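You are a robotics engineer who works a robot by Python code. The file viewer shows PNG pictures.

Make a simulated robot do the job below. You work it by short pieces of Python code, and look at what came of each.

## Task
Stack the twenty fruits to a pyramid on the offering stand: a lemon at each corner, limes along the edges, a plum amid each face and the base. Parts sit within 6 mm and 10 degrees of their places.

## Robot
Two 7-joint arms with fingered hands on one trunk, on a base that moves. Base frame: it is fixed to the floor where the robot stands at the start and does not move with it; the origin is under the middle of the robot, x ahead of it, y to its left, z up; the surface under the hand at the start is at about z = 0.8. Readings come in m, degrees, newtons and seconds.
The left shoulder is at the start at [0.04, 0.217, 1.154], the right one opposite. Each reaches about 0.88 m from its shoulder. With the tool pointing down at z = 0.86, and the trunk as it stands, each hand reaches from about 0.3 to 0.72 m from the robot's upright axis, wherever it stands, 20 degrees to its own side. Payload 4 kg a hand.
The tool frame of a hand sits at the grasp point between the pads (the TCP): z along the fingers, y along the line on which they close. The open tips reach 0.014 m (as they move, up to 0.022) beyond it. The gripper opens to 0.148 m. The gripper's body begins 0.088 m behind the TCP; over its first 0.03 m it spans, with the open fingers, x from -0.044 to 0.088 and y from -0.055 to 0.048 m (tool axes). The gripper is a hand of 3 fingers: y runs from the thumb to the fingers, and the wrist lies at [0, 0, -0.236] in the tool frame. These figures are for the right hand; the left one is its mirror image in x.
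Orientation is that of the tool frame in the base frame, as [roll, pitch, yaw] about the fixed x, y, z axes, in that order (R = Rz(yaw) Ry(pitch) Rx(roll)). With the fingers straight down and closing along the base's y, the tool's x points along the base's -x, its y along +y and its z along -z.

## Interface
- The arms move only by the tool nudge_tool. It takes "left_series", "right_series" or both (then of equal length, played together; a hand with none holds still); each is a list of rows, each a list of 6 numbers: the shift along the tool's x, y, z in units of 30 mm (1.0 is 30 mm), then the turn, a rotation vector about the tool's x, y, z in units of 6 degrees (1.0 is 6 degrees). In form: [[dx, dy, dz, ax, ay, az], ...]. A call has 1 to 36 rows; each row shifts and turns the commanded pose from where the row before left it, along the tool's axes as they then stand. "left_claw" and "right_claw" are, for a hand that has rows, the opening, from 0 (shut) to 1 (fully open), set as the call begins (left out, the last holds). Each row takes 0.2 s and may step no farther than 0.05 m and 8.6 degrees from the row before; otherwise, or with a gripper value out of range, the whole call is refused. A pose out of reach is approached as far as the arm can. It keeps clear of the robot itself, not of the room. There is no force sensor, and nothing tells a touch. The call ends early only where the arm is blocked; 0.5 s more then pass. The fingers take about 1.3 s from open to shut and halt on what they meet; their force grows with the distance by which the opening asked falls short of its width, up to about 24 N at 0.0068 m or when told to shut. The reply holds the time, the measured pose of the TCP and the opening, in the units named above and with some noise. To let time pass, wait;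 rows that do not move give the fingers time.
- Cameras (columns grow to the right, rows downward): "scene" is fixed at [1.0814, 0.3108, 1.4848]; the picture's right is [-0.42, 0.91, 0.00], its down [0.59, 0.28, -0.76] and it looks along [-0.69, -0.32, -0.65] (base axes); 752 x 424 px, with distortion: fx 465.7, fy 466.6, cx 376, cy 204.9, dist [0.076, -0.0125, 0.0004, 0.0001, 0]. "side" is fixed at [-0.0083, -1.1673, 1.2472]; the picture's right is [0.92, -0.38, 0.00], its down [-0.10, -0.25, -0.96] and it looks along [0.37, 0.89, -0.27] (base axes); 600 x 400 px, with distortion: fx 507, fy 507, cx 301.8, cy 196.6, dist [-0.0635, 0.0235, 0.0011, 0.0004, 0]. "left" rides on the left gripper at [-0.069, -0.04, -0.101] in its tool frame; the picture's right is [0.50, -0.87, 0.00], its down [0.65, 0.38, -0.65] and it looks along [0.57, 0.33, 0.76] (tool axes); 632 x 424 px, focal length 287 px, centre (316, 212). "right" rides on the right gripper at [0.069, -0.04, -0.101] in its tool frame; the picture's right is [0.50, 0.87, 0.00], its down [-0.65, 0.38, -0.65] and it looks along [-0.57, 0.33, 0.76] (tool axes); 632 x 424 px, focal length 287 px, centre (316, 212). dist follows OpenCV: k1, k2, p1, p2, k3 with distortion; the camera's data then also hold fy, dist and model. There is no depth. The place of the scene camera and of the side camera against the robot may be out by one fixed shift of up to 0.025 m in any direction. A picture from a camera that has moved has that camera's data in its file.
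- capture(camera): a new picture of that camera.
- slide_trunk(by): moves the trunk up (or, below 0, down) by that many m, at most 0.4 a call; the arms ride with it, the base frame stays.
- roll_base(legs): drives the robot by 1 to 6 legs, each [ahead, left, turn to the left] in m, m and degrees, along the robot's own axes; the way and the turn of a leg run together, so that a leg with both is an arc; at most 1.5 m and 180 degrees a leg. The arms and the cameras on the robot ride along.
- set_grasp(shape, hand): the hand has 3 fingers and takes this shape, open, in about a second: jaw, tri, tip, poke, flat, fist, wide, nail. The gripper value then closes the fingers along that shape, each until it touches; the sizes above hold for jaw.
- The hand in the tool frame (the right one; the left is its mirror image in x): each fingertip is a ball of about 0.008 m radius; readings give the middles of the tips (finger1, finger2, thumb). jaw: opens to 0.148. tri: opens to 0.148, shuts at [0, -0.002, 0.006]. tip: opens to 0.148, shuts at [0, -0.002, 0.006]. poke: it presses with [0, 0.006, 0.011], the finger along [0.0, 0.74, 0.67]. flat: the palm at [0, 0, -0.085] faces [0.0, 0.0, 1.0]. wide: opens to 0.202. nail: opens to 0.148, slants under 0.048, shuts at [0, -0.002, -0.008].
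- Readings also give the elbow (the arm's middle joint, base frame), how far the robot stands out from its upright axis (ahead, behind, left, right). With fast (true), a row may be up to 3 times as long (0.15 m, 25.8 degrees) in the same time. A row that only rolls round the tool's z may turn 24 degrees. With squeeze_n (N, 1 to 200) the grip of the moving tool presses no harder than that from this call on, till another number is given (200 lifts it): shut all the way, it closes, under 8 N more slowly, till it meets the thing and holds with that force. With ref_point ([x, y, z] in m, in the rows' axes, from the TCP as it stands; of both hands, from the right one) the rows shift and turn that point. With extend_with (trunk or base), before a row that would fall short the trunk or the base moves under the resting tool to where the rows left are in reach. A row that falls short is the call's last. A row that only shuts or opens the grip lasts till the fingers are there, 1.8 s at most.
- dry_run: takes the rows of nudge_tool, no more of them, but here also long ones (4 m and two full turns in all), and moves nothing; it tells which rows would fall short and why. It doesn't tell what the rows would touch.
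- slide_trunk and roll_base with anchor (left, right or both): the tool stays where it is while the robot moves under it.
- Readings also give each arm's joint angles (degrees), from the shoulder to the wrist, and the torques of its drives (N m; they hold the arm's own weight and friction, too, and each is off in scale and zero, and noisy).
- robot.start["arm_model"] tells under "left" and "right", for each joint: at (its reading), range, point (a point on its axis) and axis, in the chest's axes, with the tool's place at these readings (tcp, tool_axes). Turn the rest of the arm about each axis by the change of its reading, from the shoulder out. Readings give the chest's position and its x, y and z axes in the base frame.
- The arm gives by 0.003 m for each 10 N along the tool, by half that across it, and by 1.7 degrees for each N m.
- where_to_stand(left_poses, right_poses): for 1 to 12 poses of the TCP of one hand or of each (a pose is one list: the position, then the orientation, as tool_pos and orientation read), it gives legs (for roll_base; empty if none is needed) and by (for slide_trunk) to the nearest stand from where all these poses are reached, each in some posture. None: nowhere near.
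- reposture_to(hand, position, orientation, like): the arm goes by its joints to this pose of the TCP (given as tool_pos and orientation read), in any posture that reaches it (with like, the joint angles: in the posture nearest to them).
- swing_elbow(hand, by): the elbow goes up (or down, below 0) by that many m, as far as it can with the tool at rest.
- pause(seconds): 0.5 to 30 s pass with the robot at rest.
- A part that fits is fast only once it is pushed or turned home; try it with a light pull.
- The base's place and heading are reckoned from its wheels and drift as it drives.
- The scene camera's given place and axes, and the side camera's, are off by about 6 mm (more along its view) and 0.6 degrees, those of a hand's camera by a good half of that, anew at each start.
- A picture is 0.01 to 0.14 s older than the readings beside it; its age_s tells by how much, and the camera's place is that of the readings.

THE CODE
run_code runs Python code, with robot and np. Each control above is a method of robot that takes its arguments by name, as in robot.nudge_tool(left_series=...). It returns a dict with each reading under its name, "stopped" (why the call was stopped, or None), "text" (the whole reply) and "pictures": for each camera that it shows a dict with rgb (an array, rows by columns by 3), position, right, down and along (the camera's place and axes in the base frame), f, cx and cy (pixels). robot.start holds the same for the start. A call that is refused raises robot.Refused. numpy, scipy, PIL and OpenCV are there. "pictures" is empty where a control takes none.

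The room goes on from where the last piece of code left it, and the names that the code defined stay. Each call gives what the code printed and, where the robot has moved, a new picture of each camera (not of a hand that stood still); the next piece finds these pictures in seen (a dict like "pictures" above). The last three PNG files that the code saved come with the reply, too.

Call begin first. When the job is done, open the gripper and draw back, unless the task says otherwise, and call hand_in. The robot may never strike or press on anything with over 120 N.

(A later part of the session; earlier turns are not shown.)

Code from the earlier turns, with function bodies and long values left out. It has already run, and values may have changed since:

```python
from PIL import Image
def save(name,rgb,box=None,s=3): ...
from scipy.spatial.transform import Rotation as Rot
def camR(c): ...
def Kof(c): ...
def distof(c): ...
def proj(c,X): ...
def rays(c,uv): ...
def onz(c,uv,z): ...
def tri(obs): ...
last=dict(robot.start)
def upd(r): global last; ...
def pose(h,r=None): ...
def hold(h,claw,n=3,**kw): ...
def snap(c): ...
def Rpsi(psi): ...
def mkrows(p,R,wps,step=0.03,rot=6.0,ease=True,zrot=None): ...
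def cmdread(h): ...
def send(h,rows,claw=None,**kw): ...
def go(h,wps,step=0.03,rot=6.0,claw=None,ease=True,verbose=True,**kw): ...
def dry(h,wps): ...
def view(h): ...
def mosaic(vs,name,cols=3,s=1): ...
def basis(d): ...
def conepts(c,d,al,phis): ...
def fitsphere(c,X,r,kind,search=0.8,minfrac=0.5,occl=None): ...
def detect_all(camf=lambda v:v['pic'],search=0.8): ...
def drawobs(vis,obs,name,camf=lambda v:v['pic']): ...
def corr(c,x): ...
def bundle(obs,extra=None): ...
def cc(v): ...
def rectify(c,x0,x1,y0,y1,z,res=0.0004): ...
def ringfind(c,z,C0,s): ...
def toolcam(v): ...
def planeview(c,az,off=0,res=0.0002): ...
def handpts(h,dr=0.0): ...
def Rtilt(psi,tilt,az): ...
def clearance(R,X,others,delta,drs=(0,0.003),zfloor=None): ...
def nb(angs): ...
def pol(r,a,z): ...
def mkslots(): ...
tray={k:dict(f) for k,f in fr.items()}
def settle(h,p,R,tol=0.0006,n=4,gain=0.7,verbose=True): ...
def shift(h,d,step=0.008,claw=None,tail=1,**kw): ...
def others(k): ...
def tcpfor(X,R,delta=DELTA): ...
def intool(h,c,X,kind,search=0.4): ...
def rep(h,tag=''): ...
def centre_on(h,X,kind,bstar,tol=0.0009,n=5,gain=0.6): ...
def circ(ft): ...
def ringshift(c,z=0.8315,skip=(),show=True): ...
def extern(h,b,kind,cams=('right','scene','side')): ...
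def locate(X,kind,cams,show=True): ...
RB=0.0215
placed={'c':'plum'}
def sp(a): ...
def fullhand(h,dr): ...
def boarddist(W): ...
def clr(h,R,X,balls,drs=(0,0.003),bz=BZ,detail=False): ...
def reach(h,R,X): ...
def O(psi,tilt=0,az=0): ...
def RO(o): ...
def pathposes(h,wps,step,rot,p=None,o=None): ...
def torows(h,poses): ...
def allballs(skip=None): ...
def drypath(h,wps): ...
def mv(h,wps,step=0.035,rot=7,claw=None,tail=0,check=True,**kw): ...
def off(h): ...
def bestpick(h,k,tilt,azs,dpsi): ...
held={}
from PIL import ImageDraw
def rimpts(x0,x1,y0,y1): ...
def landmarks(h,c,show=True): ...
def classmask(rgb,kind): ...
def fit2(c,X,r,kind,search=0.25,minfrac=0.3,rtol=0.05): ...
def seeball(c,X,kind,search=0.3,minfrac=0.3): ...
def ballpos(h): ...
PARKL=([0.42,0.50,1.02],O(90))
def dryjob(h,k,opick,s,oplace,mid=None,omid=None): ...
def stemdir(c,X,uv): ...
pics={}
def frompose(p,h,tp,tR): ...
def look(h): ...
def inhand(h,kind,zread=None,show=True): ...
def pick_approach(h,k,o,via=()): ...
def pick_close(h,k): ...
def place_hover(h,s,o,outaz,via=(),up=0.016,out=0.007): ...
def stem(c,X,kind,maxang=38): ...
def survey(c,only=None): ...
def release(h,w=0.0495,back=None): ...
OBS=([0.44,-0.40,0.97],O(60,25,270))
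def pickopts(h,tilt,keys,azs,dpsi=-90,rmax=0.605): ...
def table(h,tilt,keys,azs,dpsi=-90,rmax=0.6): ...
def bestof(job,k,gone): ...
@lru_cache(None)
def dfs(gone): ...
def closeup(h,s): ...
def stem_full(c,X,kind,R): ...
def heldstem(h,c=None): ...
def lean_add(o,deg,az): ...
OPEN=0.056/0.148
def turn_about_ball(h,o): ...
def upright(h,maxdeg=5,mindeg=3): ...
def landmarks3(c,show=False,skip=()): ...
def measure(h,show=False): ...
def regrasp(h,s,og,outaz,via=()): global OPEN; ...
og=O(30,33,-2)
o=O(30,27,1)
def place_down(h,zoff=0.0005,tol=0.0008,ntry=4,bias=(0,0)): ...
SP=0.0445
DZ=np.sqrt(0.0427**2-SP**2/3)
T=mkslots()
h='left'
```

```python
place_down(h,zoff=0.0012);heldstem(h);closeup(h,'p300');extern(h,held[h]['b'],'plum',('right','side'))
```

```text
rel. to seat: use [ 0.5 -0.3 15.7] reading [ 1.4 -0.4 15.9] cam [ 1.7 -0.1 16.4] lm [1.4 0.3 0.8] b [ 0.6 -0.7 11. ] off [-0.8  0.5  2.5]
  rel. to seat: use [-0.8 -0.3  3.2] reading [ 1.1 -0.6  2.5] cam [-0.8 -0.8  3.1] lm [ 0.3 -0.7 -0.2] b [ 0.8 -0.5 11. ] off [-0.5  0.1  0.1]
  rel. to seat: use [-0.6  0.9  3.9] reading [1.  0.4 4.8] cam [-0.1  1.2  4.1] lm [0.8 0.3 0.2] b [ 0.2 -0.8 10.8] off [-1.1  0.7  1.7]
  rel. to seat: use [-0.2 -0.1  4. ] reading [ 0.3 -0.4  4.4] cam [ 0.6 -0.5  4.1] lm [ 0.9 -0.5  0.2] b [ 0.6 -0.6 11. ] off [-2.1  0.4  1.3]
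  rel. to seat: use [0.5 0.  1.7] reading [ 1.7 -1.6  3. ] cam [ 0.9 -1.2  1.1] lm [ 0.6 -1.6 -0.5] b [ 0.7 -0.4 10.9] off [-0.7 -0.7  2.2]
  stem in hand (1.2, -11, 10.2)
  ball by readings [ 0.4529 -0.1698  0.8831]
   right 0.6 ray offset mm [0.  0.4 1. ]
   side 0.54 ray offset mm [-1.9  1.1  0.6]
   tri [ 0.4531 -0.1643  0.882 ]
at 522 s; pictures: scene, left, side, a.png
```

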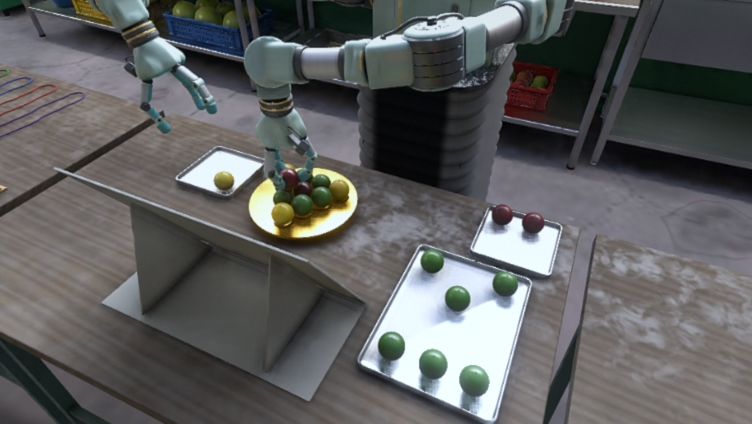

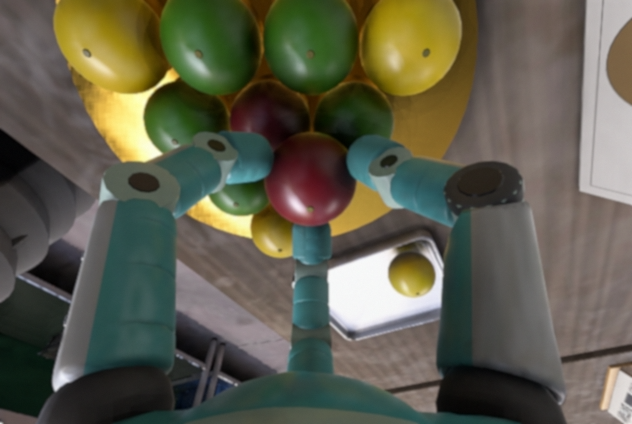

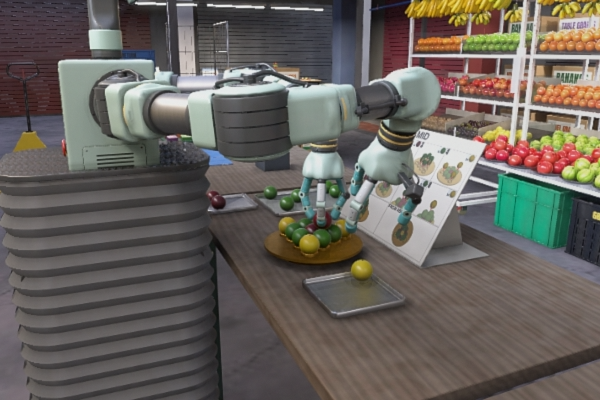

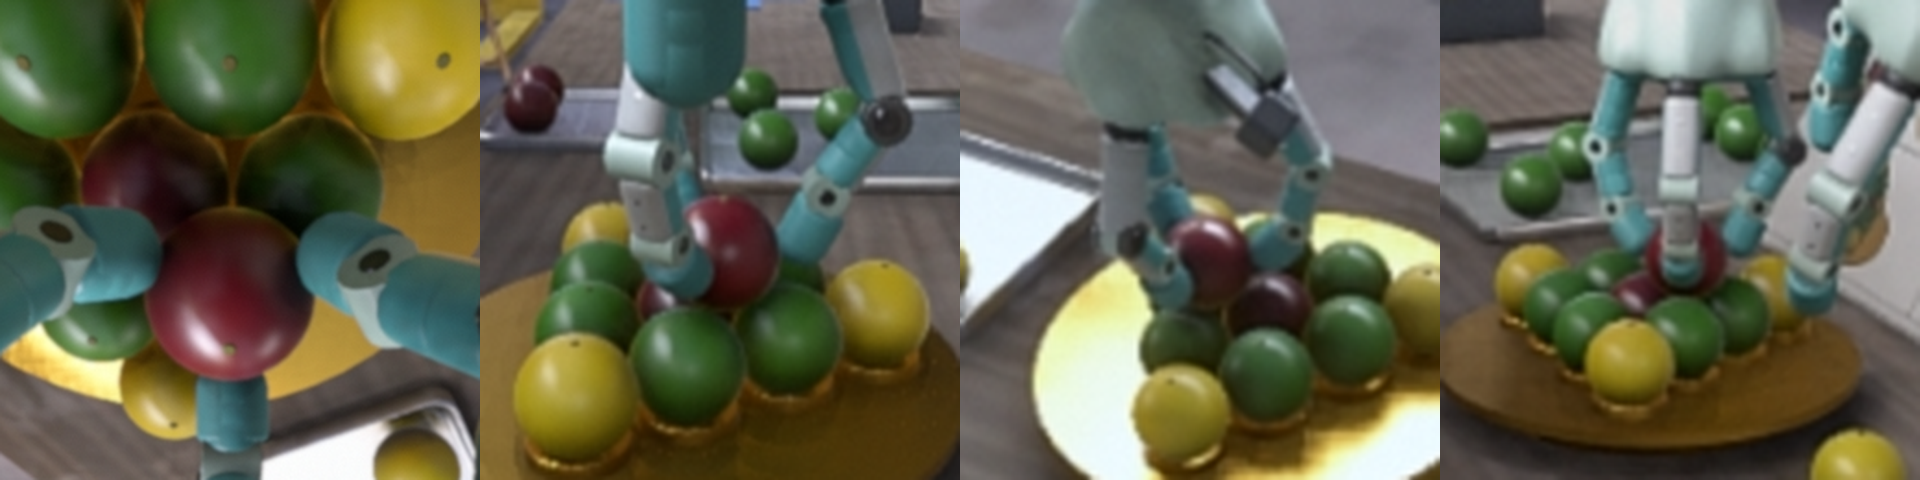

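```python
cr0=look('right');o0=seeball(cr0,T['p300'],'plum');cs0=look('side');os0=seeball(cs0,T['p300'],'plum')
release(h)
cr=look('right');o1=seeball(cr,T['p300'],'plum');print('drop px (right cam)',o1['uv']-o0['uv'])
cs=look('side');cl=look('left')
for j in ('p300','a270','k240','k0'):
    ob=[(c,o['uv']) for c in (cr,cs,cl,look('scene')) for o in [seeball(c,T[j],placed[j])] if o]
    X,e=tri(ob);print(j,((X-T[j])*1000).round(1),np.round(e,1))
mv(h,[([0.44,0.10,1.0],O(40))])
for k,tilt,s,op in (('P1',15,'p180',O(0,15,150)),('P0',15,'p180',O(0,15,150)),('P0',30,'p60',O(-30,30,60)),('P1',30,'p60',O(-30,30,60))):
    dpsi=op[0]-np.degrees(np.arctan2(op[2],op[1]))
    for az,m,rc in bestpick(h,k,tilt,range(30,140,10),dpsi):
        if m>3: print(k,tilt,az,m,rc,dryjob(h,k,O(az+dpsi,tilt,az),s,op)[0])
print(clr(h,RO(O(0,15,150)),T['p180'],allballs(),detail=True))
```

```text
c 0.35 off [-1.3 -0.9] size z -3.8 stem (5.9, 26, 6.1)
    a330 0.48 off [ 0.2 -1.4] size z -3.3 stem (32.8, -131, 3.4)
    a30 0.66 off [ 0.  -0.4] size z 1.6 stem (0.5, -27, 9.0)
    a150 0.46 off [-0.5 -0.5] size z -4.4 stem (1.5, -39, 5.3)
    a90 0.68 off [-0.7 -0.7] size z -0.6 stem (1.2, 22, 7.8)
    k240 0.68 off [-0.5 -1.2] size z 0.0 stem (3.4, -42, 27.2)
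    k120 0.57 off [-0.5 -0.9] size z -2.3 stem (1.9, 76, 41.6)
    k0 0.64 off [ 0.  -0.1] size z 5.3 stem (6.2, -15, 48.7)
    p300 0.68 off [-0.1 -0.6] size z 4.0 stem (4.0, -114, 9.0)
drop px (right cam) [ 0.1088 -0.4931]
p300 [1.3 1.4 2.2] [0.4 0.3 0.9 0.2]
a270 [1.2 1.2 1.3] [0.5 0.  0.7]
k240 [1.1 1.3 1.2] [0.7 0.3 1.1 0.3]
k0 [0.7 1.  0. ] [0.8 0.3 1.2 0.6]
P1 15 60 5.7 0.347 True
P1 15 70 8.2 0.341 True
P1 15 80 7.1 0.333 True
P1 15 90 6.8 0.324 True
P1 15 100 7.1 0.314 True
P1 15 110 8.2 0.304 False
P1 15 120 5.7 0.294 False
P0 15 30 8.6 0.344 False
P0 15 40 8.6 0.34 True
P0 15 50 8.6 0.334 True
P0 15 130 3.7 0.259 False
P1 30 30 5.9 0.422 True
P1 30 40 6.0 0.418 True
P1 30 50 6.7 0.412 True
P1 30 60 6.2 0.404 True
[   6.  1000.    45.8  187. ]
at 530 s; pictures: scene, left, side
```

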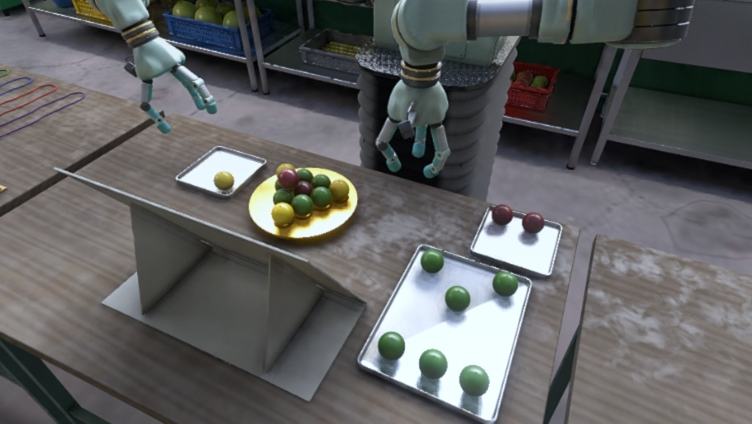

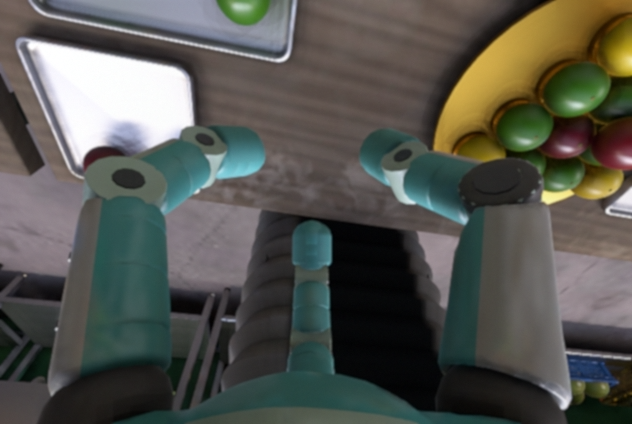

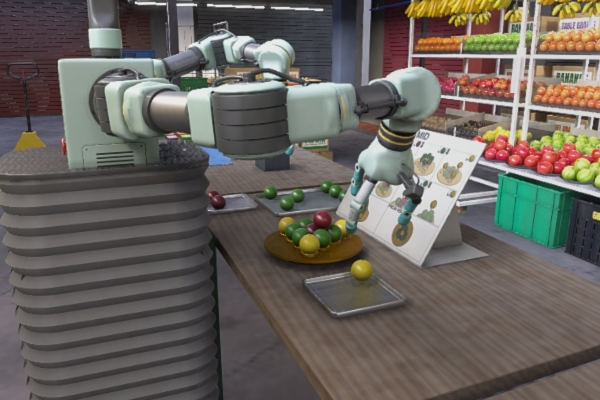

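```python
DZ=0.0349;T=mkslots()
print(bestpick(h,'P0',15,(35,45,55),-30),dryjob(h,'P0',O(15,15,45),'p180',O(120,15,150)))
pick_approach(h,'P0',O(15,15,45),via=[([0.38,0.24,0.98],O(20,12,45))])
pick_close(h,'P0')
place_hover(h,'p180',O(120,15,150),150,via=[([0.42,0.08,0.99],O(70,10,90))],out=0.005)
upright(h);print(last['left_joint angles'],last['left_elbow'])
```

```text
[(35, 8.6, 0.342), (45, 8.6, 0.337), (55, 5.4, 0.331)] (True, 'every row is in reach')
pick clearance [ 13.2  15.3   8.6 266.2]
  high: seen off [-0.1 -0.   0. ] off [-1.2  2.6  2.5]
  seen off [-0.6 -0.2  0. ] 0.96 by size [ 0.  -0.2  0.9]
  ball in tool [ 2.   0.4 12.7] 0.85 off [0.2 1.1 2.6]
  ball in tool [ 0.6  0.1 11.5] 0.88 off [0.2 0.5 0.2]
  held by size [-0.5 -1.  10.7] by axis [-0.8 -1.2 10.2] 0.76 uv [309.6 178.3] tips c [-1.7  0.3] w 0.0392
  use [-0.0004 -0.0009  0.011 ]
place clearance [   6.7 1000.    46.6  188.1]
  held by size [ 0.4  0.2 12. ] by axis [ 0.3  0.1 11.8] 0.64 uv [308.6 179.2] tips c [-0.8  1.8] w 0.0401
   lms [('a30', 0.76, np.float64(0.6)), ('a150', 0.71, np.float64(0.6)), ('a90', 0.56, np.float64(0.3)), ('k0', 0.7, np.float64(0.8))]
  rel. to seat: use [-4.5 -0.7 14.3] reading [-2.6 -0.9 14.4] cam [-4.2 -1.  14.4] lm [ 0.6 -0.4  0.1] b [ 0.4  0.1 11.9] off [1.1 0.9 1.8]
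  stem in hand (1.6, 45, 9.5)
[90.9, -4.0, -95.1, 103.1, -135.0, 97.8, 108.7] [0.3993, 0.1588, 1.165]
at 547 s; pictures: scene, left, side
```

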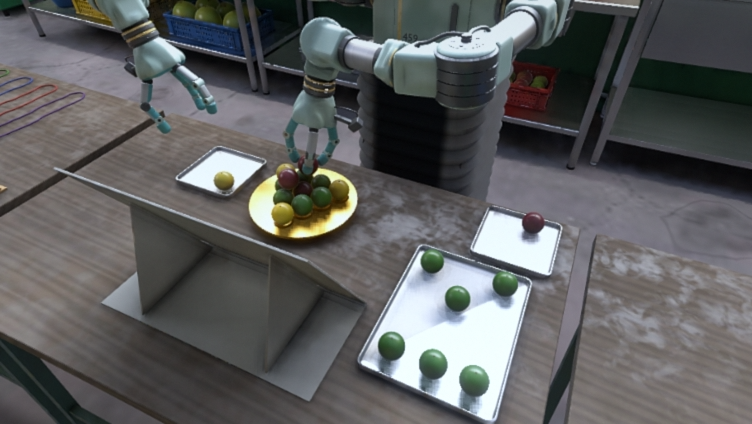

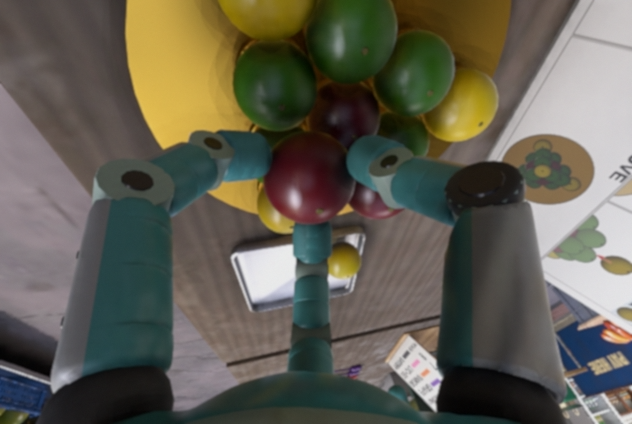

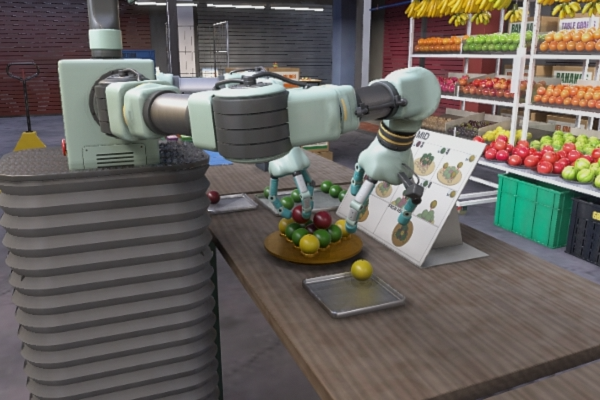

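```python
place_down(h,zoff=0.0008);heldstem(h);closeup(h,'p180');release(h)
BZ=0.0135
pick_approach(h,'P1',O(-40,30,50),via=[([0.44,0.08,1.0],O(60,10,100)),([0.38,0.28,0.98],O(-20,25,55))])
pick_close(h,'P1')
place_hover(h,'p60',O(-30,30,60),60,via=[([0.44,0.10,0.99],O(-35,30,55))])
print(clr(h,RO(held[h]['o']),T['p60'],allballs(),bz=held[h]['b'][2],detail=True))
heldstem(h);print(last['left_joint angles'],last['left_elbow'])
BZ=0.013
```

```text
rel. to seat: use [-4.6 -1.  14.1] reading [-2.7 -1.2 14.2] cam [-4.3 -1.3 14.2] lm [ 0.6 -0.4  0.1] b [ 0.4  0.1 11.9] off [1.1 0.9 1.8]
  rel. to seat: use [-1.8 -1.1  3.5] reading [ 0.5 -0.3  3.8] cam [-2.7 -0.6  3.4] lm [-0.7  0.6 -0. ] b [ 0.4  0.2 11.9] off [0.  0.9 1.3]
  rel. to seat: use [-0.9 -1.   4.4] reading [ 1.  -2.3  4.7] cam [ 0.5 -0.7  4.8] lm [1.8 0.2 0.5] b [-0.1 -0.8 11. ] off [-0.5 -2.2  1.8]
  rel. to seat: use [ 0.4 -0.3  3.4] reading [ 2.4 -1.3  4.1] cam [0.4 0.6 3.4] lm [0.2 0.9 0.1] b [ 0.6  0.2 11.6] off [ 0.6 -1.5  1.3]
  rel. to seat: use [-0.4  0.9  1.8] reading [0.8 1.1 3.4] cam [-0.1  0.7  1.6] lm [ 0.5 -0.2 -0. ] b [-0.3 -1.3 10.6] off [-1.   0.1  2.2]
  contact
  stem in hand (1.9, 76, 9.9)
    a30 0.82 off [-0.2 -0. ] size z -0.2 stem (0.9, -166, 6.8)
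    a150 0.64 off [-1.2 -0.2] size z -0.7 stem (1.9, 76, 5.1)
    a90 0.62 off [-0.4  0.1] size z 1.2 stem (0.9, -166, 7.1)
    k240 0.6 off [-1.2 -0.9] size z 0.4 stem (3.0, -32, 21.0)
    k0 0.73 off [-1.7  0.2] size z 4.3 stem (8.2, -11, 30.6)
    p300 0.43 off [ 0.1 -0.4] size z 1.2 stem (14.0, 13, 7.3)
    p180 0.68 off [-0.7 -0.9] size z -1.2 stem (5.5, -33, 8.4)
pick clearance [ 80.6   6.7   8.2 316.7]
  high: seen off [0.2 1.3 0. ] off [0.4 1.6 2.5]
  seen off [-0.4  1.4  0. ] 0.96 by size [-0.5  1.4 -0.2]
  ball in tool [-1.6  0.4 11.9] 0.85 off [-0.2  1.   1.8]
  held by size [ 1.  -1.3 12.8] by axis [ 1.5 -1.  13.7] 0.77 uv [311.9 177.9] tips c [-0.   1.5] w 0.0383
  use [ 0.0011 -0.0012  0.013 ]
place clearance [   3.1 1000.    46.   127.2]
  held by size [-0.5 -2.  10.9] by axis [ 1.4 -0.8 14.2] 0.55 uv [311.4 177.3] tips c [0.2 1.2] w 0.0383
   lms [('a330', 0.57, np.float64(1.0)), ('a30', 0.45, np.float64(0.4)), ('k240', 0.69, np.float64(0.1)), ('k0', 0.95, np.float64(0.1)), ('p300', 0.68, np.float64(0.2)), ('p180', 0.35, np.float64(1.1))]
  rel. to seat: use [ 5.9  7.2 14.2] reading [ 5.2  7.  15.8] cam [ 5.9  8.7 14.7] lm [-0.1  1.7  0.7] b [ 0.5 -1.4 12.5] off [1.  0.2 3.2]
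[   3.3 1000.    46.2  127.2]
  stem in hand (8.0, -168, 5.7)
[86.6, 9.8, -92.5, 82.3, -91.7, 78.9, -75.5] [0.4038, 0.2483, 1.1296]
at 578 s; pictures: scene, left, side, a.png
```

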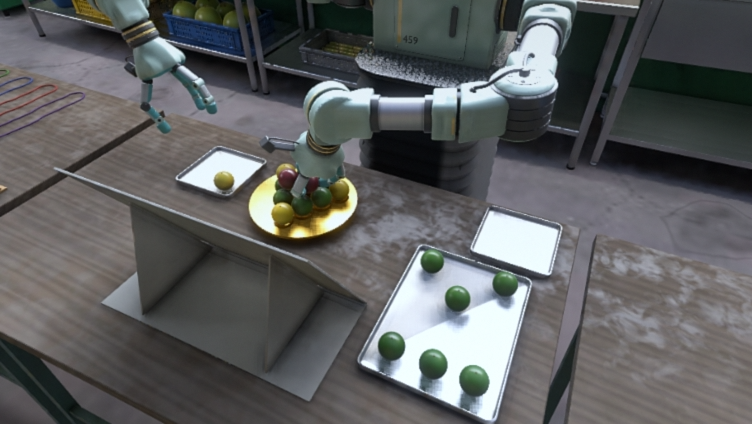

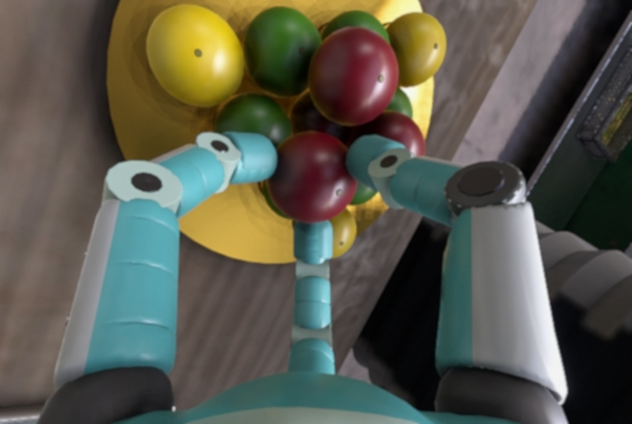

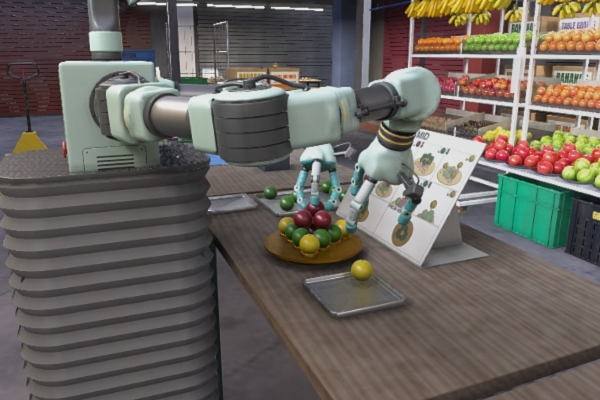

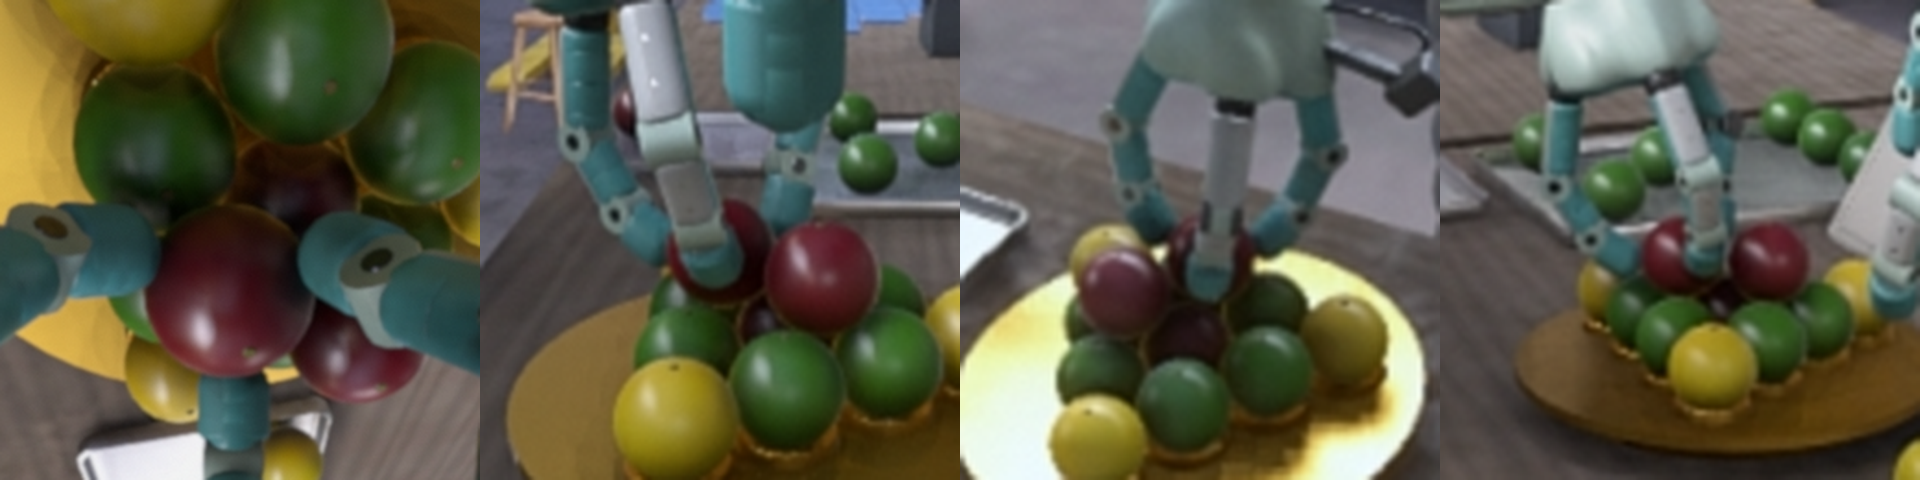

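```python
def stemview(c,items,name,half=32,s=7):
    ims=[]
    for lab,X,kind in items:
        u=proj(c,X+[0,0,RB])[0];x0,y0=int(u[0])-half,int(u[1])-half
        im=Image.fromarray(c['rgb']).crop((x0,y0,x0+2*half,y0+2*half)).resize((2*half*s,2*half*s),Image.BICUBIC);dr=ImageDraw.Draw(im)
        ph=np.linspace(0,6.28,30);a=np.radians(10)
        for q in (proj(c,X+RB*np.c_[np.sin(a)*np.cos(ph),np.sin(a)*np.sin(ph),np.full(30,np.cos(a))])+0.5-[x0,y0])*s: dr.ellipse([q[0]-1,q[1]-1,q[0]+1,q[1]+1],fill='cyan')
        q=(u+0.5-[x0,y0])*s;dr.ellipse([q[0]-2,q[1]-2,q[0]+2,q[1]+2],fill='cyan');dr.text((4,4),lab+' '+str(stem(c,X,kind)),fill='white')
        ims.append({'pic':{'rgb':np.array(im)}})
    mosaic(ims,name,min(5,len(ims)))
def seenitems(c,keys=None):
    return [(j,o['Xz'],k) for j,k in placed.items() if keys is None or j in keys for o in [seeball(c,T[j],k,0.25,0.35)] if o]
c=look(h);Xh=c['tp']+c['tR'].apply(held[h]['blast'])
stemview(c,[('held',Xh,'plum')]+seenitems(c,('p300','k0','k240')),'a.png')
```

```text
at 578 s; pictures: a.png
```

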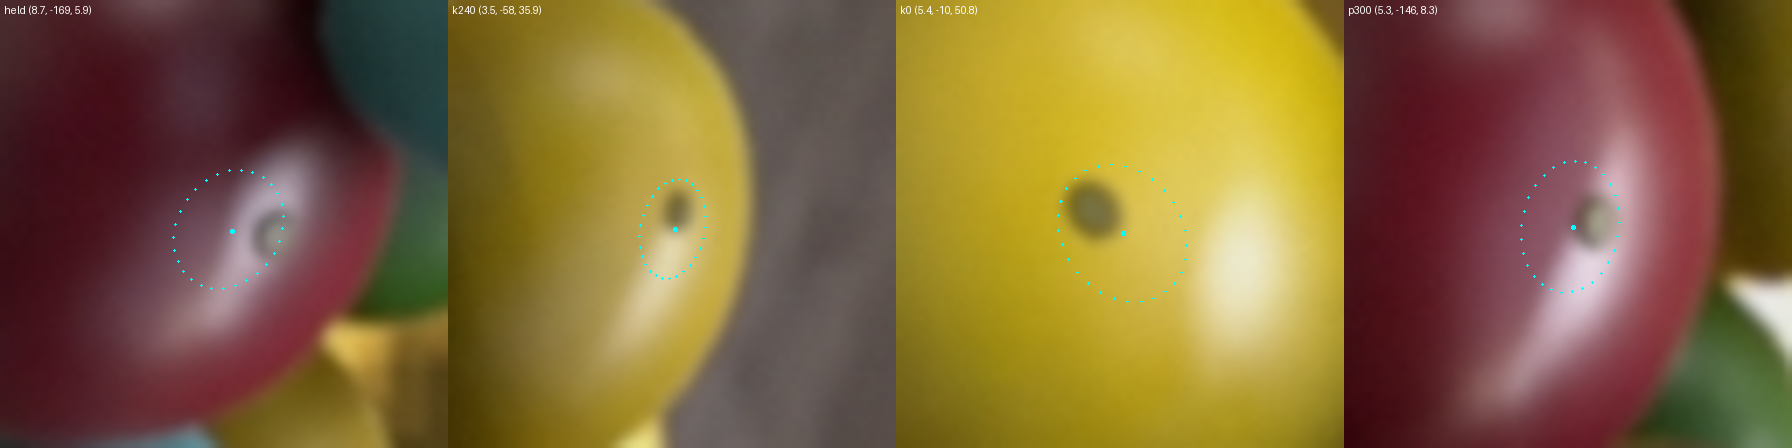

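```python
def yawed(o,a):
    v=Rot.from_euler('z',a,degrees=True).apply([o[1],o[2],0]);return np.array([o[0]+a,v[0],v[1]])
def clrb(h,o,s,b):
    R=RO(o);return clr(h,R,T[s]+R.apply([-b[0],-b[1],0])*0.3,allballs(),bz=b[2],detail=True)
def upright(h,resid=2.5,mindeg=3.5):
    s=heldstem(h);H=held[h]
    if s[2]<2.5 or not mindeg<s[0]<20: return
    res=[]
    for amt in (s[0]-resid,s[0]-resid-2):
        for a in range(-12,13,2):
            o=yawed(lean_add(H['o'],amt,s[1]+180),a);cl=clrb(h,o,H['s'],H['b']);res.append((min(cl[0],cl[1]+2,4)+0.35*amt-0.01*abs(a),amt,a,o,cl))
    r=max(res,key=lambda x:x[0]);print('  turn',r[1:], 'from',clrb(h,H['o'],H['s'],H['b']))
    if r[4][0]>1.2: turn_about_ball(h,r[3]);heldstem(h)
upright(h)
```

```text
stem in hand (8.7, -169, 6.6)
  turn (4.199999999999999, 12, array([-18.    ,  13.1366,  30.1728]), array([   1.6, 1000. ,   43.5,  127.1])) from [   3.1 1000.    46.   126.8]
  stem in hand (4.6, -160, 6.5)
at 580 s; pictures: scene, left, side
```

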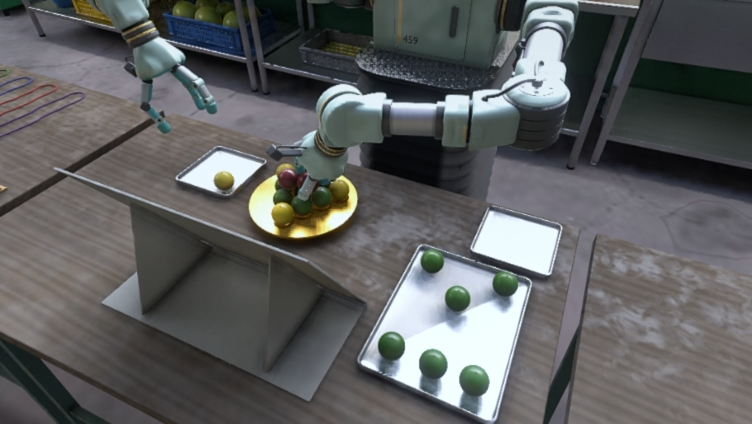

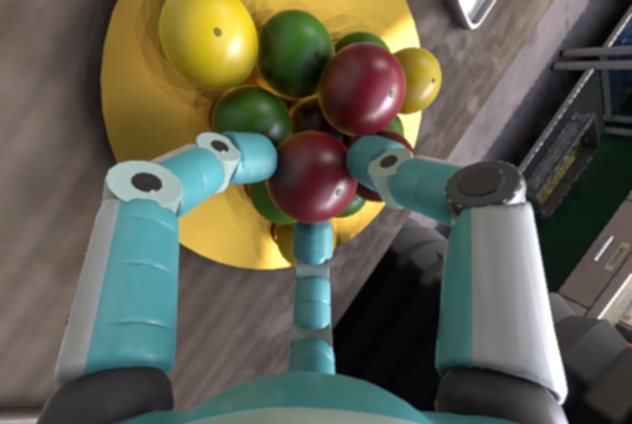

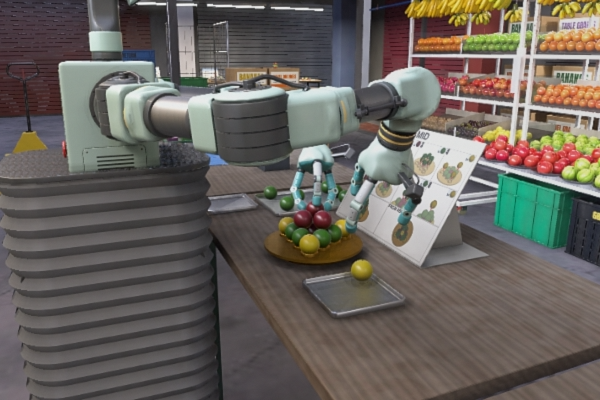

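```python
place_down(h,zoff=0.001,bias=(-0.0003,-0.0001));heldstem(h);closeup(h,'p60');survey(pics['m'])
```

```text
rel. to seat: use [ 5.   6.5 13.2] reading [ 4.2  6.7 14.4] cam [ 4.9  7.4 13.3] lm [-0.3  1.1  0.3] b [ 0.5 -1.5 12.4] off [-0.2 -0.1  1.7]
  rel. to seat: use [-0.6  0.3  5.3] reading [-0.8 -0.   5.8] cam [-1.2  0.6  5.7] lm [-0.7  0.3  0.5] b [ 0.3 -1.3 12.1] off [-0.2 -0.6  1.6]
  rel. to seat: use [ 0.6 -0.   2.8] reading [-0.2 -1.6  3.5] cam [ 1.  -0.5  3.4] lm [ 0.4 -0.8  0.8] b [ 0.2 -1.4 12. ] off [ 0.1 -2.   2.2]
  rel. to seat: use [0.4 0.1 2.8] reading [-0.5 -1.4  3.5] cam [ 0.7 -0.4  3.5] lm [ 0.3 -0.8  0.9] b [ 0.2 -1.4 12. ] off [ 0.1 -1.7  3.2]
  rel. to seat: use [0.6 0.  2.4] reading [-1.2 -0.5  2.9] cam [ 0.9 -0.6  3.3] lm [ 0.2 -0.8  1. ] b [ 0.1 -1.6 11.6] off [-0.3 -0.7  3.3]
  rel. to seat: use [0.5 0.  2.2] reading [-1.  -0.6  3.1] cam [-0.   0.7  2.2] lm [-0.8  0.6  0.1] b [-0.6 -2.2 11.2] off [-0.1 -0.4  3.5]
  contact
  stem in hand (4.9, -152, 6.5)
    a330 0.38 off [-0.7  0.4] size z 2.2 stem (6.2, -126, 3.2)
    a90 0.36 off [-1.3  1. ] size z 0.5 stem (30.6, -175, 3.3)
    k240 0.58 off [-0.8  0.8] size z -0.5 stem (3.9, -50, 34.6)
    k0 0.61 off [-0.8  0.6] size z 2.9 stem (5.4, -10, 55.1)
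    p300 0.55 off [-0.8  0.5] size z 3.4 stem (4.9, -152, 8.3)
at 583 s; pictures: scene, left, side, a.png
```

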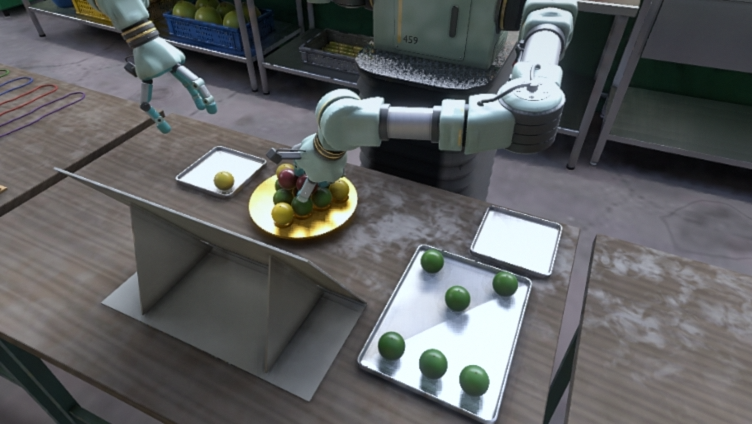

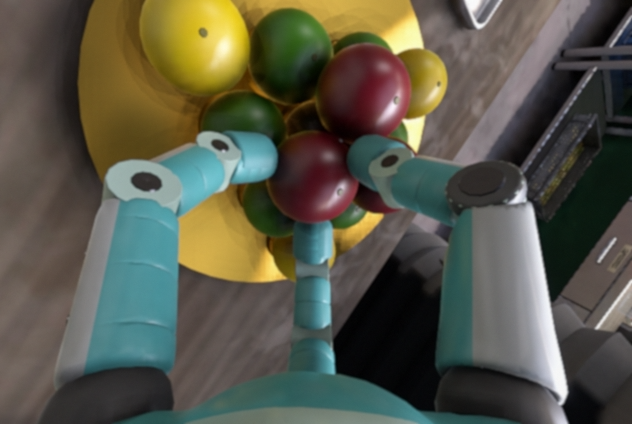

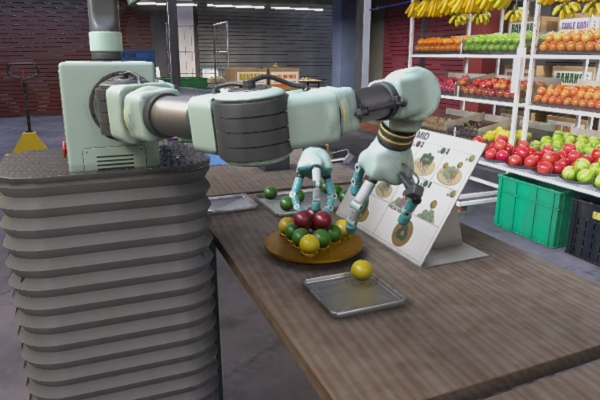

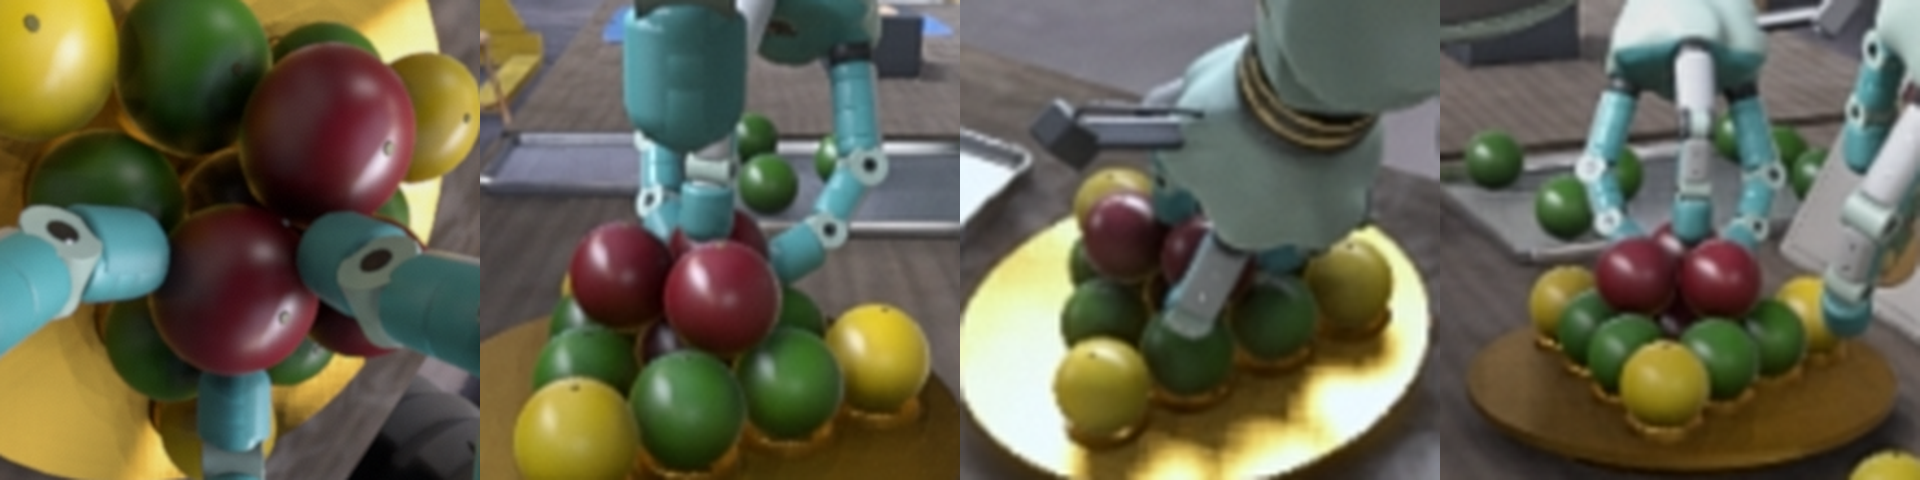

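```python
shift(h,[0,0,0.001],tail=1);measure(h)
release(h)
mv('left',[([0.44,-0.11,0.98],O(90))],claw=0.7,tail=1)
c=look('left');survey(c);print(landmarks3(c,True))
save('a.png',c['rgb'],(190,20,450,240),4)
stemview(c,seenitems(c,('p300','p180','p60','k0','k120')),'b.png',20,9)
```

```text
rel. to seat: use [0.2 0.1 2.3] reading [-1.3 -0.5  3.2] cam [-0.4  0.8  2.4] lm [-0.8  0.7  0.1] b [-0.1 -1.8 11.7] off [-0.3 -0.3  2.7]
    a30 0.44 off [-0.9  1.2] size z 3.1 stem (37.8, 139, 4.1)
    a90 0.36 off [-0.7  1.9] size z -1.1 stem (30.5, -147, 4.3)
    k240 0.66 off [-0.3  0.6] size z -0.7 stem (3.5, -58, 30.0)
    k120 0.55 off [0.1 1.5] size z -0.7 stem (9.3, -100, 21.9)
    k0 0.62 off [0.4 0.6] size z 4.3 stem (4.6, -3, 50.8)
    p300 0.74 off [-0.5  0.3] size z 4.2 stem (3.4, -152, 8.1)
    p180 0.43 off [-1.2  0.6] size z -0.4 stem (34.1, -65, 5.8)
    p60 0.7 off [-0.8  0.8] size z 6.1 stem (3.8, -142, 7.2)
    c 0.45 off [2.9 5.6] size z -5.0 stem (9.6, 11, 9.9)
    a30 0.51 off [-0.5  0.7] size z 1.8 stem (35.4, -116, 2.9)
    a90 0.51 off [-0.1  0.8] size z 1.1 stem (0.6, 45, 4.6)
    k240 0.62 off [-0.8  0.2] size z -0.4 stem (3.6, -27, 18.7)
    k120 0.7 off [0.1 0.9] size z -1.6 stem (1.5, 129, 34.8)
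    k0 0.8 off [-0.3  1. ] size z 6.5 stem (6.9, -14, 39.5)
    p300 0.69 off [0.2 0.1] size z -2.4 stem (2.3, -135, 8.4)
    p180 0.61 off [-0.3  0.3] size z -1.1 stem (5.4, -43, 7.1)
    p60 0.83 off [0.2 0.2] size z 6.9 stem (2.8, -125, 10.0)
   lms [('c', 0.45, np.float64(5.4)), ('a30', 0.51, np.float64(0.5)), ('a90', 0.51, np.float64(0.2)), ('k240', 0.62, np.float64(0.6)), ('k120', 0.7, np.float64(0.3)), ('k0', 0.8, np.float64(0.5)), ('p300', 0.69, np.float64(0.5)), ('p180', 0.61, np.float64(0.3)), ('p60', 0.83, np.float64(0.5))]
[-0.      0.0007  0.0004]
at 593 s; pictures: scene, left, side, a.png, b.png
```

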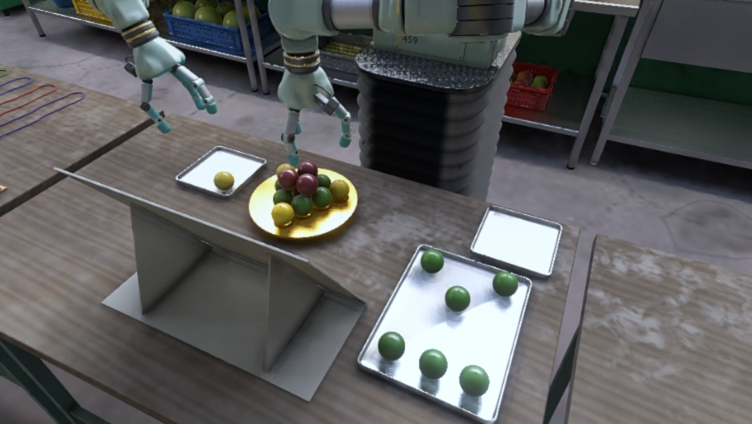

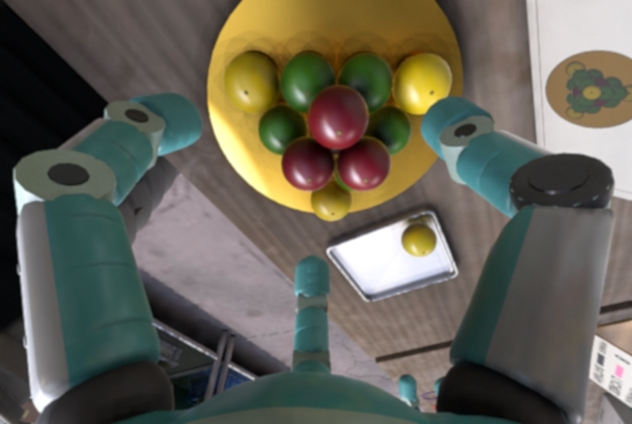

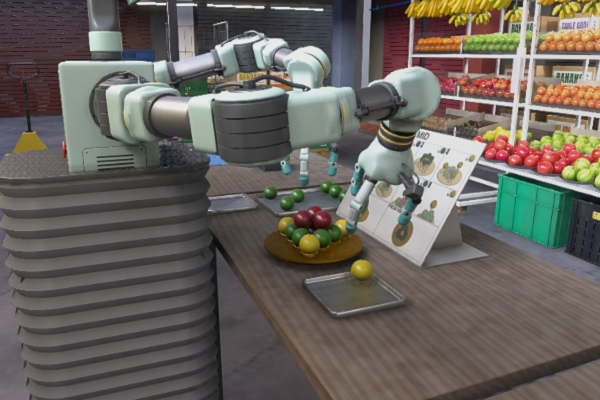

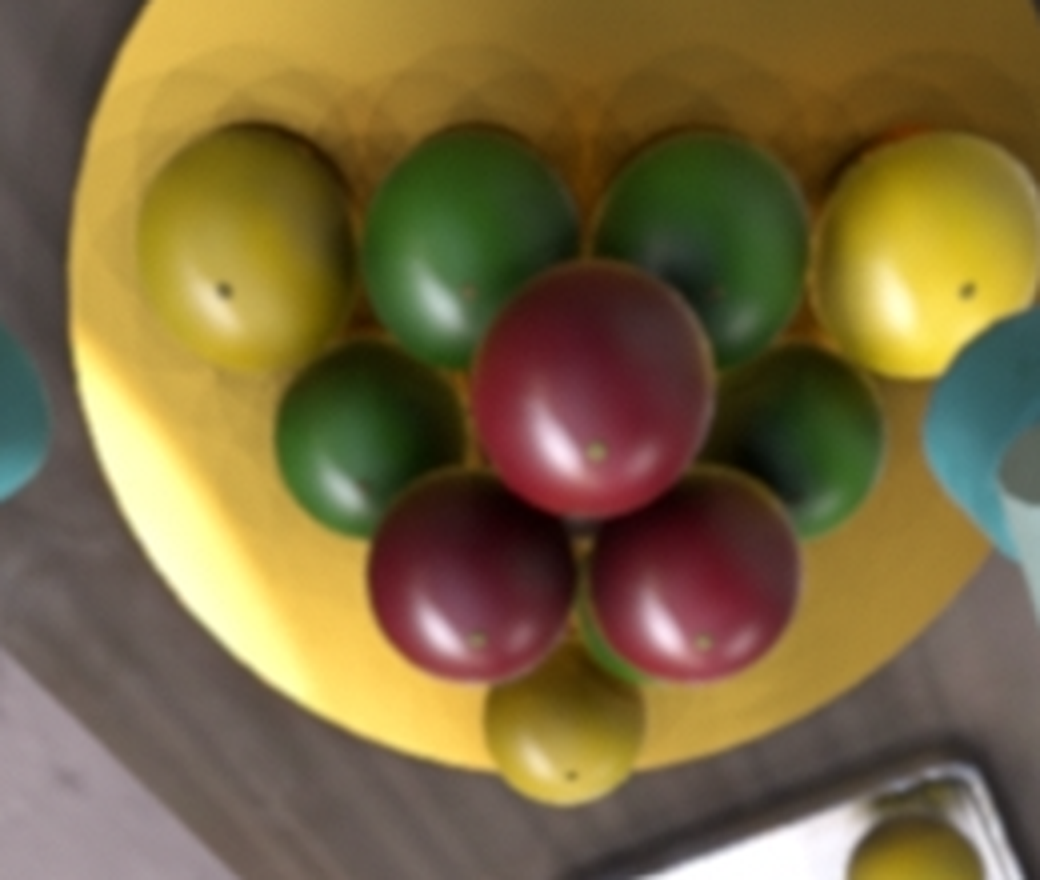

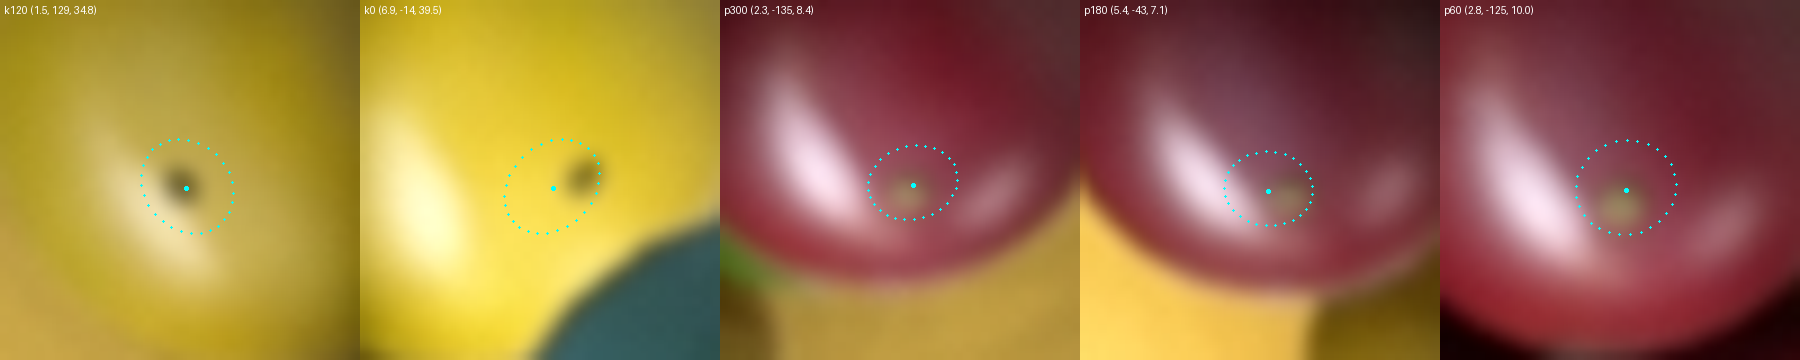

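```python
def hidden(c,j):
    v=T[j]-c['position'];dj=np.linalg.norm(v);a=np.arcsin(RB/dj)
    for i in placed:
        if i==j: continue
        w=T[i]-c['position'];di=np.linalg.norm(w)
        if di<dj and np.arccos(np.clip(v@w/dj/di,-1,1))<0.95*np.arcsin(RB/di): return True
    return False
_lm3=landmarks3
def landmarks3(c,show=False,skip=()): return _lm3(c,show,tuple(skip)+tuple(j for j in placed if hidden(c,j)))
def survey(c,only=None):
    for j,kind in placed.items():
        if (only and j not in only) or hidden(c,j): continue
        o=seeball(c,T[j],kind,0.25,0.4)
        if o: print('   ',j,round(o['frac'],2),'off',((o['Xz']-T[j])*1000).round(1)[:2],'stem',stem(c,o['Xz'],kind))
mv('left',[([0.45,0.1,1.02],O(90)),PARKL],step=0.045)
BZ=0.0125
for k in ('L4','L2'):
    for az,m,rc in bestpick('right',k,32,range(190,280,10),-90):
        print(k,az,m,rc,dryjob('right',k,O(az-90,32,az),'m240',O(150,32,240))[0],dryjob('right',k,O(az+30,32,az),'m0',O(30,32,0))[0])
```

```text
L4 190 2.0 0.587 True True
L4 200 7.6 0.575 True True
L4 210 7.7 0.568 True True
L4 220 7.7 0.565 True True
L4 230 7.7 0.566 True True
L4 240 7.7 0.573 True True
L4 250 7.7 0.584 True True
L4 260 5.4 0.599 True True
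L4 270 0.5 0.617 True False
L2 190 4.1 0.599 False False
L2 200 2.5 0.584 False False
L2 210 0.8 0.573 True True
L2 220 -0.1 0.567 True True
L2 230 -0.3 0.565 True True
L2 240 -0.4 0.568 True True
L2 250 -0.3 0.575 True True
L2 260 0.1 0.587 True True
L2 270 0.5 0.603 True True
at 597 s; pictures: scene, left, side
```

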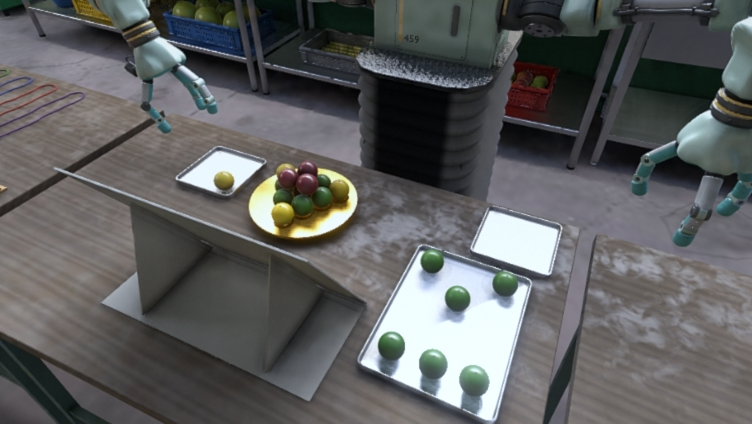

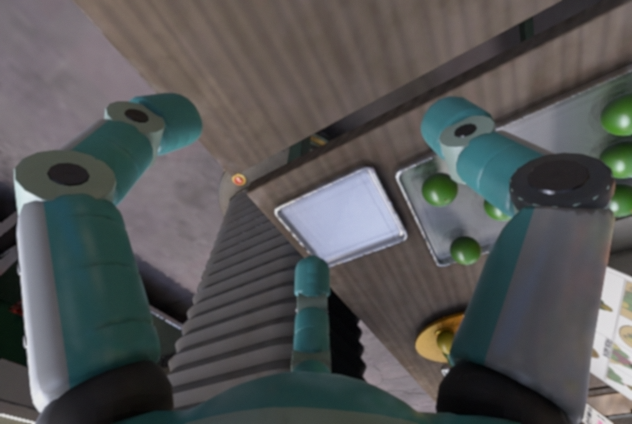

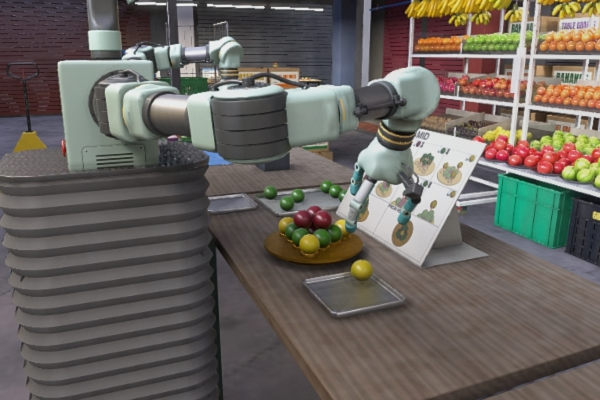

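```python
h='right';BZ=0.013
mv(h,[([0.44,-0.34,1.04],O(80,20,270))],claw=OPEN)
pick_approach(h,'L4',O(260,32,230),via=[([0.48,0.05,1.03],O(210,25,240)),([0.52,0.17,0.98],O(255,32,232))])
print(last['right_joint angles'],last['right_elbow'])
pick_close(h,'L4')
place_hover(h,'m0',O(30,32,0),0,via=[([0.49,0.10,1.0],O(220,22,230)),([0.48,-0.10,1.02],O(90,8,300))])
upright(h);print(last['right_joint angles'],last['right_elbow'])
```

```text
pick clearance [34.3 40.5  7.7 90.4]
  high: seen off [ 0.8 -1.2  0. ] off [-0.3 -0.3 -0.4]
  seen off [-0.8  0.5  0. ] 0.9 by size [-0.3  0.4 -1. ]
  ball in tool [ 0.4  1.4 13.2] 0.94 off [-3.  -0.3 -0.5]
[83.8, -8.9, -105.3, 71.1, -127.8, 56.4, -93.6] [0.3901, -0.1323, 1.1145]
  held by size [-0.5  1.  13. ] by axis [ 0.4  0.4 11.4] 0.73 uv [320.7 179.6] tips c [0.4 0.5] w 0.0358
  use [-0.0004  0.0009  0.0127]
place clearance [   4.5 1000.    45.3   80.3]
  held by size [ 1.   0.4 11.1] by axis [ 0.2  0.9 12.4] 0.75 uv [321.4 179.1] tips c [0.5 1.3] w 0.0356
   lms [('a330', 0.47, np.float64(1.9)), ('a30', 0.44, np.float64(3.7)), ('p300', 0.76, np.float64(0.5)), ('p180', 0.7, np.float64(0.5))]
  rel. to seat: use [ 4.7 -1.9 16.2] reading [ 4.1 -1.4 16.2] cam [ 5.8  0.1 16.8] lm [1.1 2.3 0.7] b [ 0.3  0.8 12.4] off [-0.4  1.2 -1.3]
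  stem in hand (2.2, 58, 7.3)
[91.1, 18.6, -102.4, 60.4, -110.5, 131.5, 53.3] [0.3931, -0.3068, 1.1549]
at 627 s; pictures: scene, right, side
```

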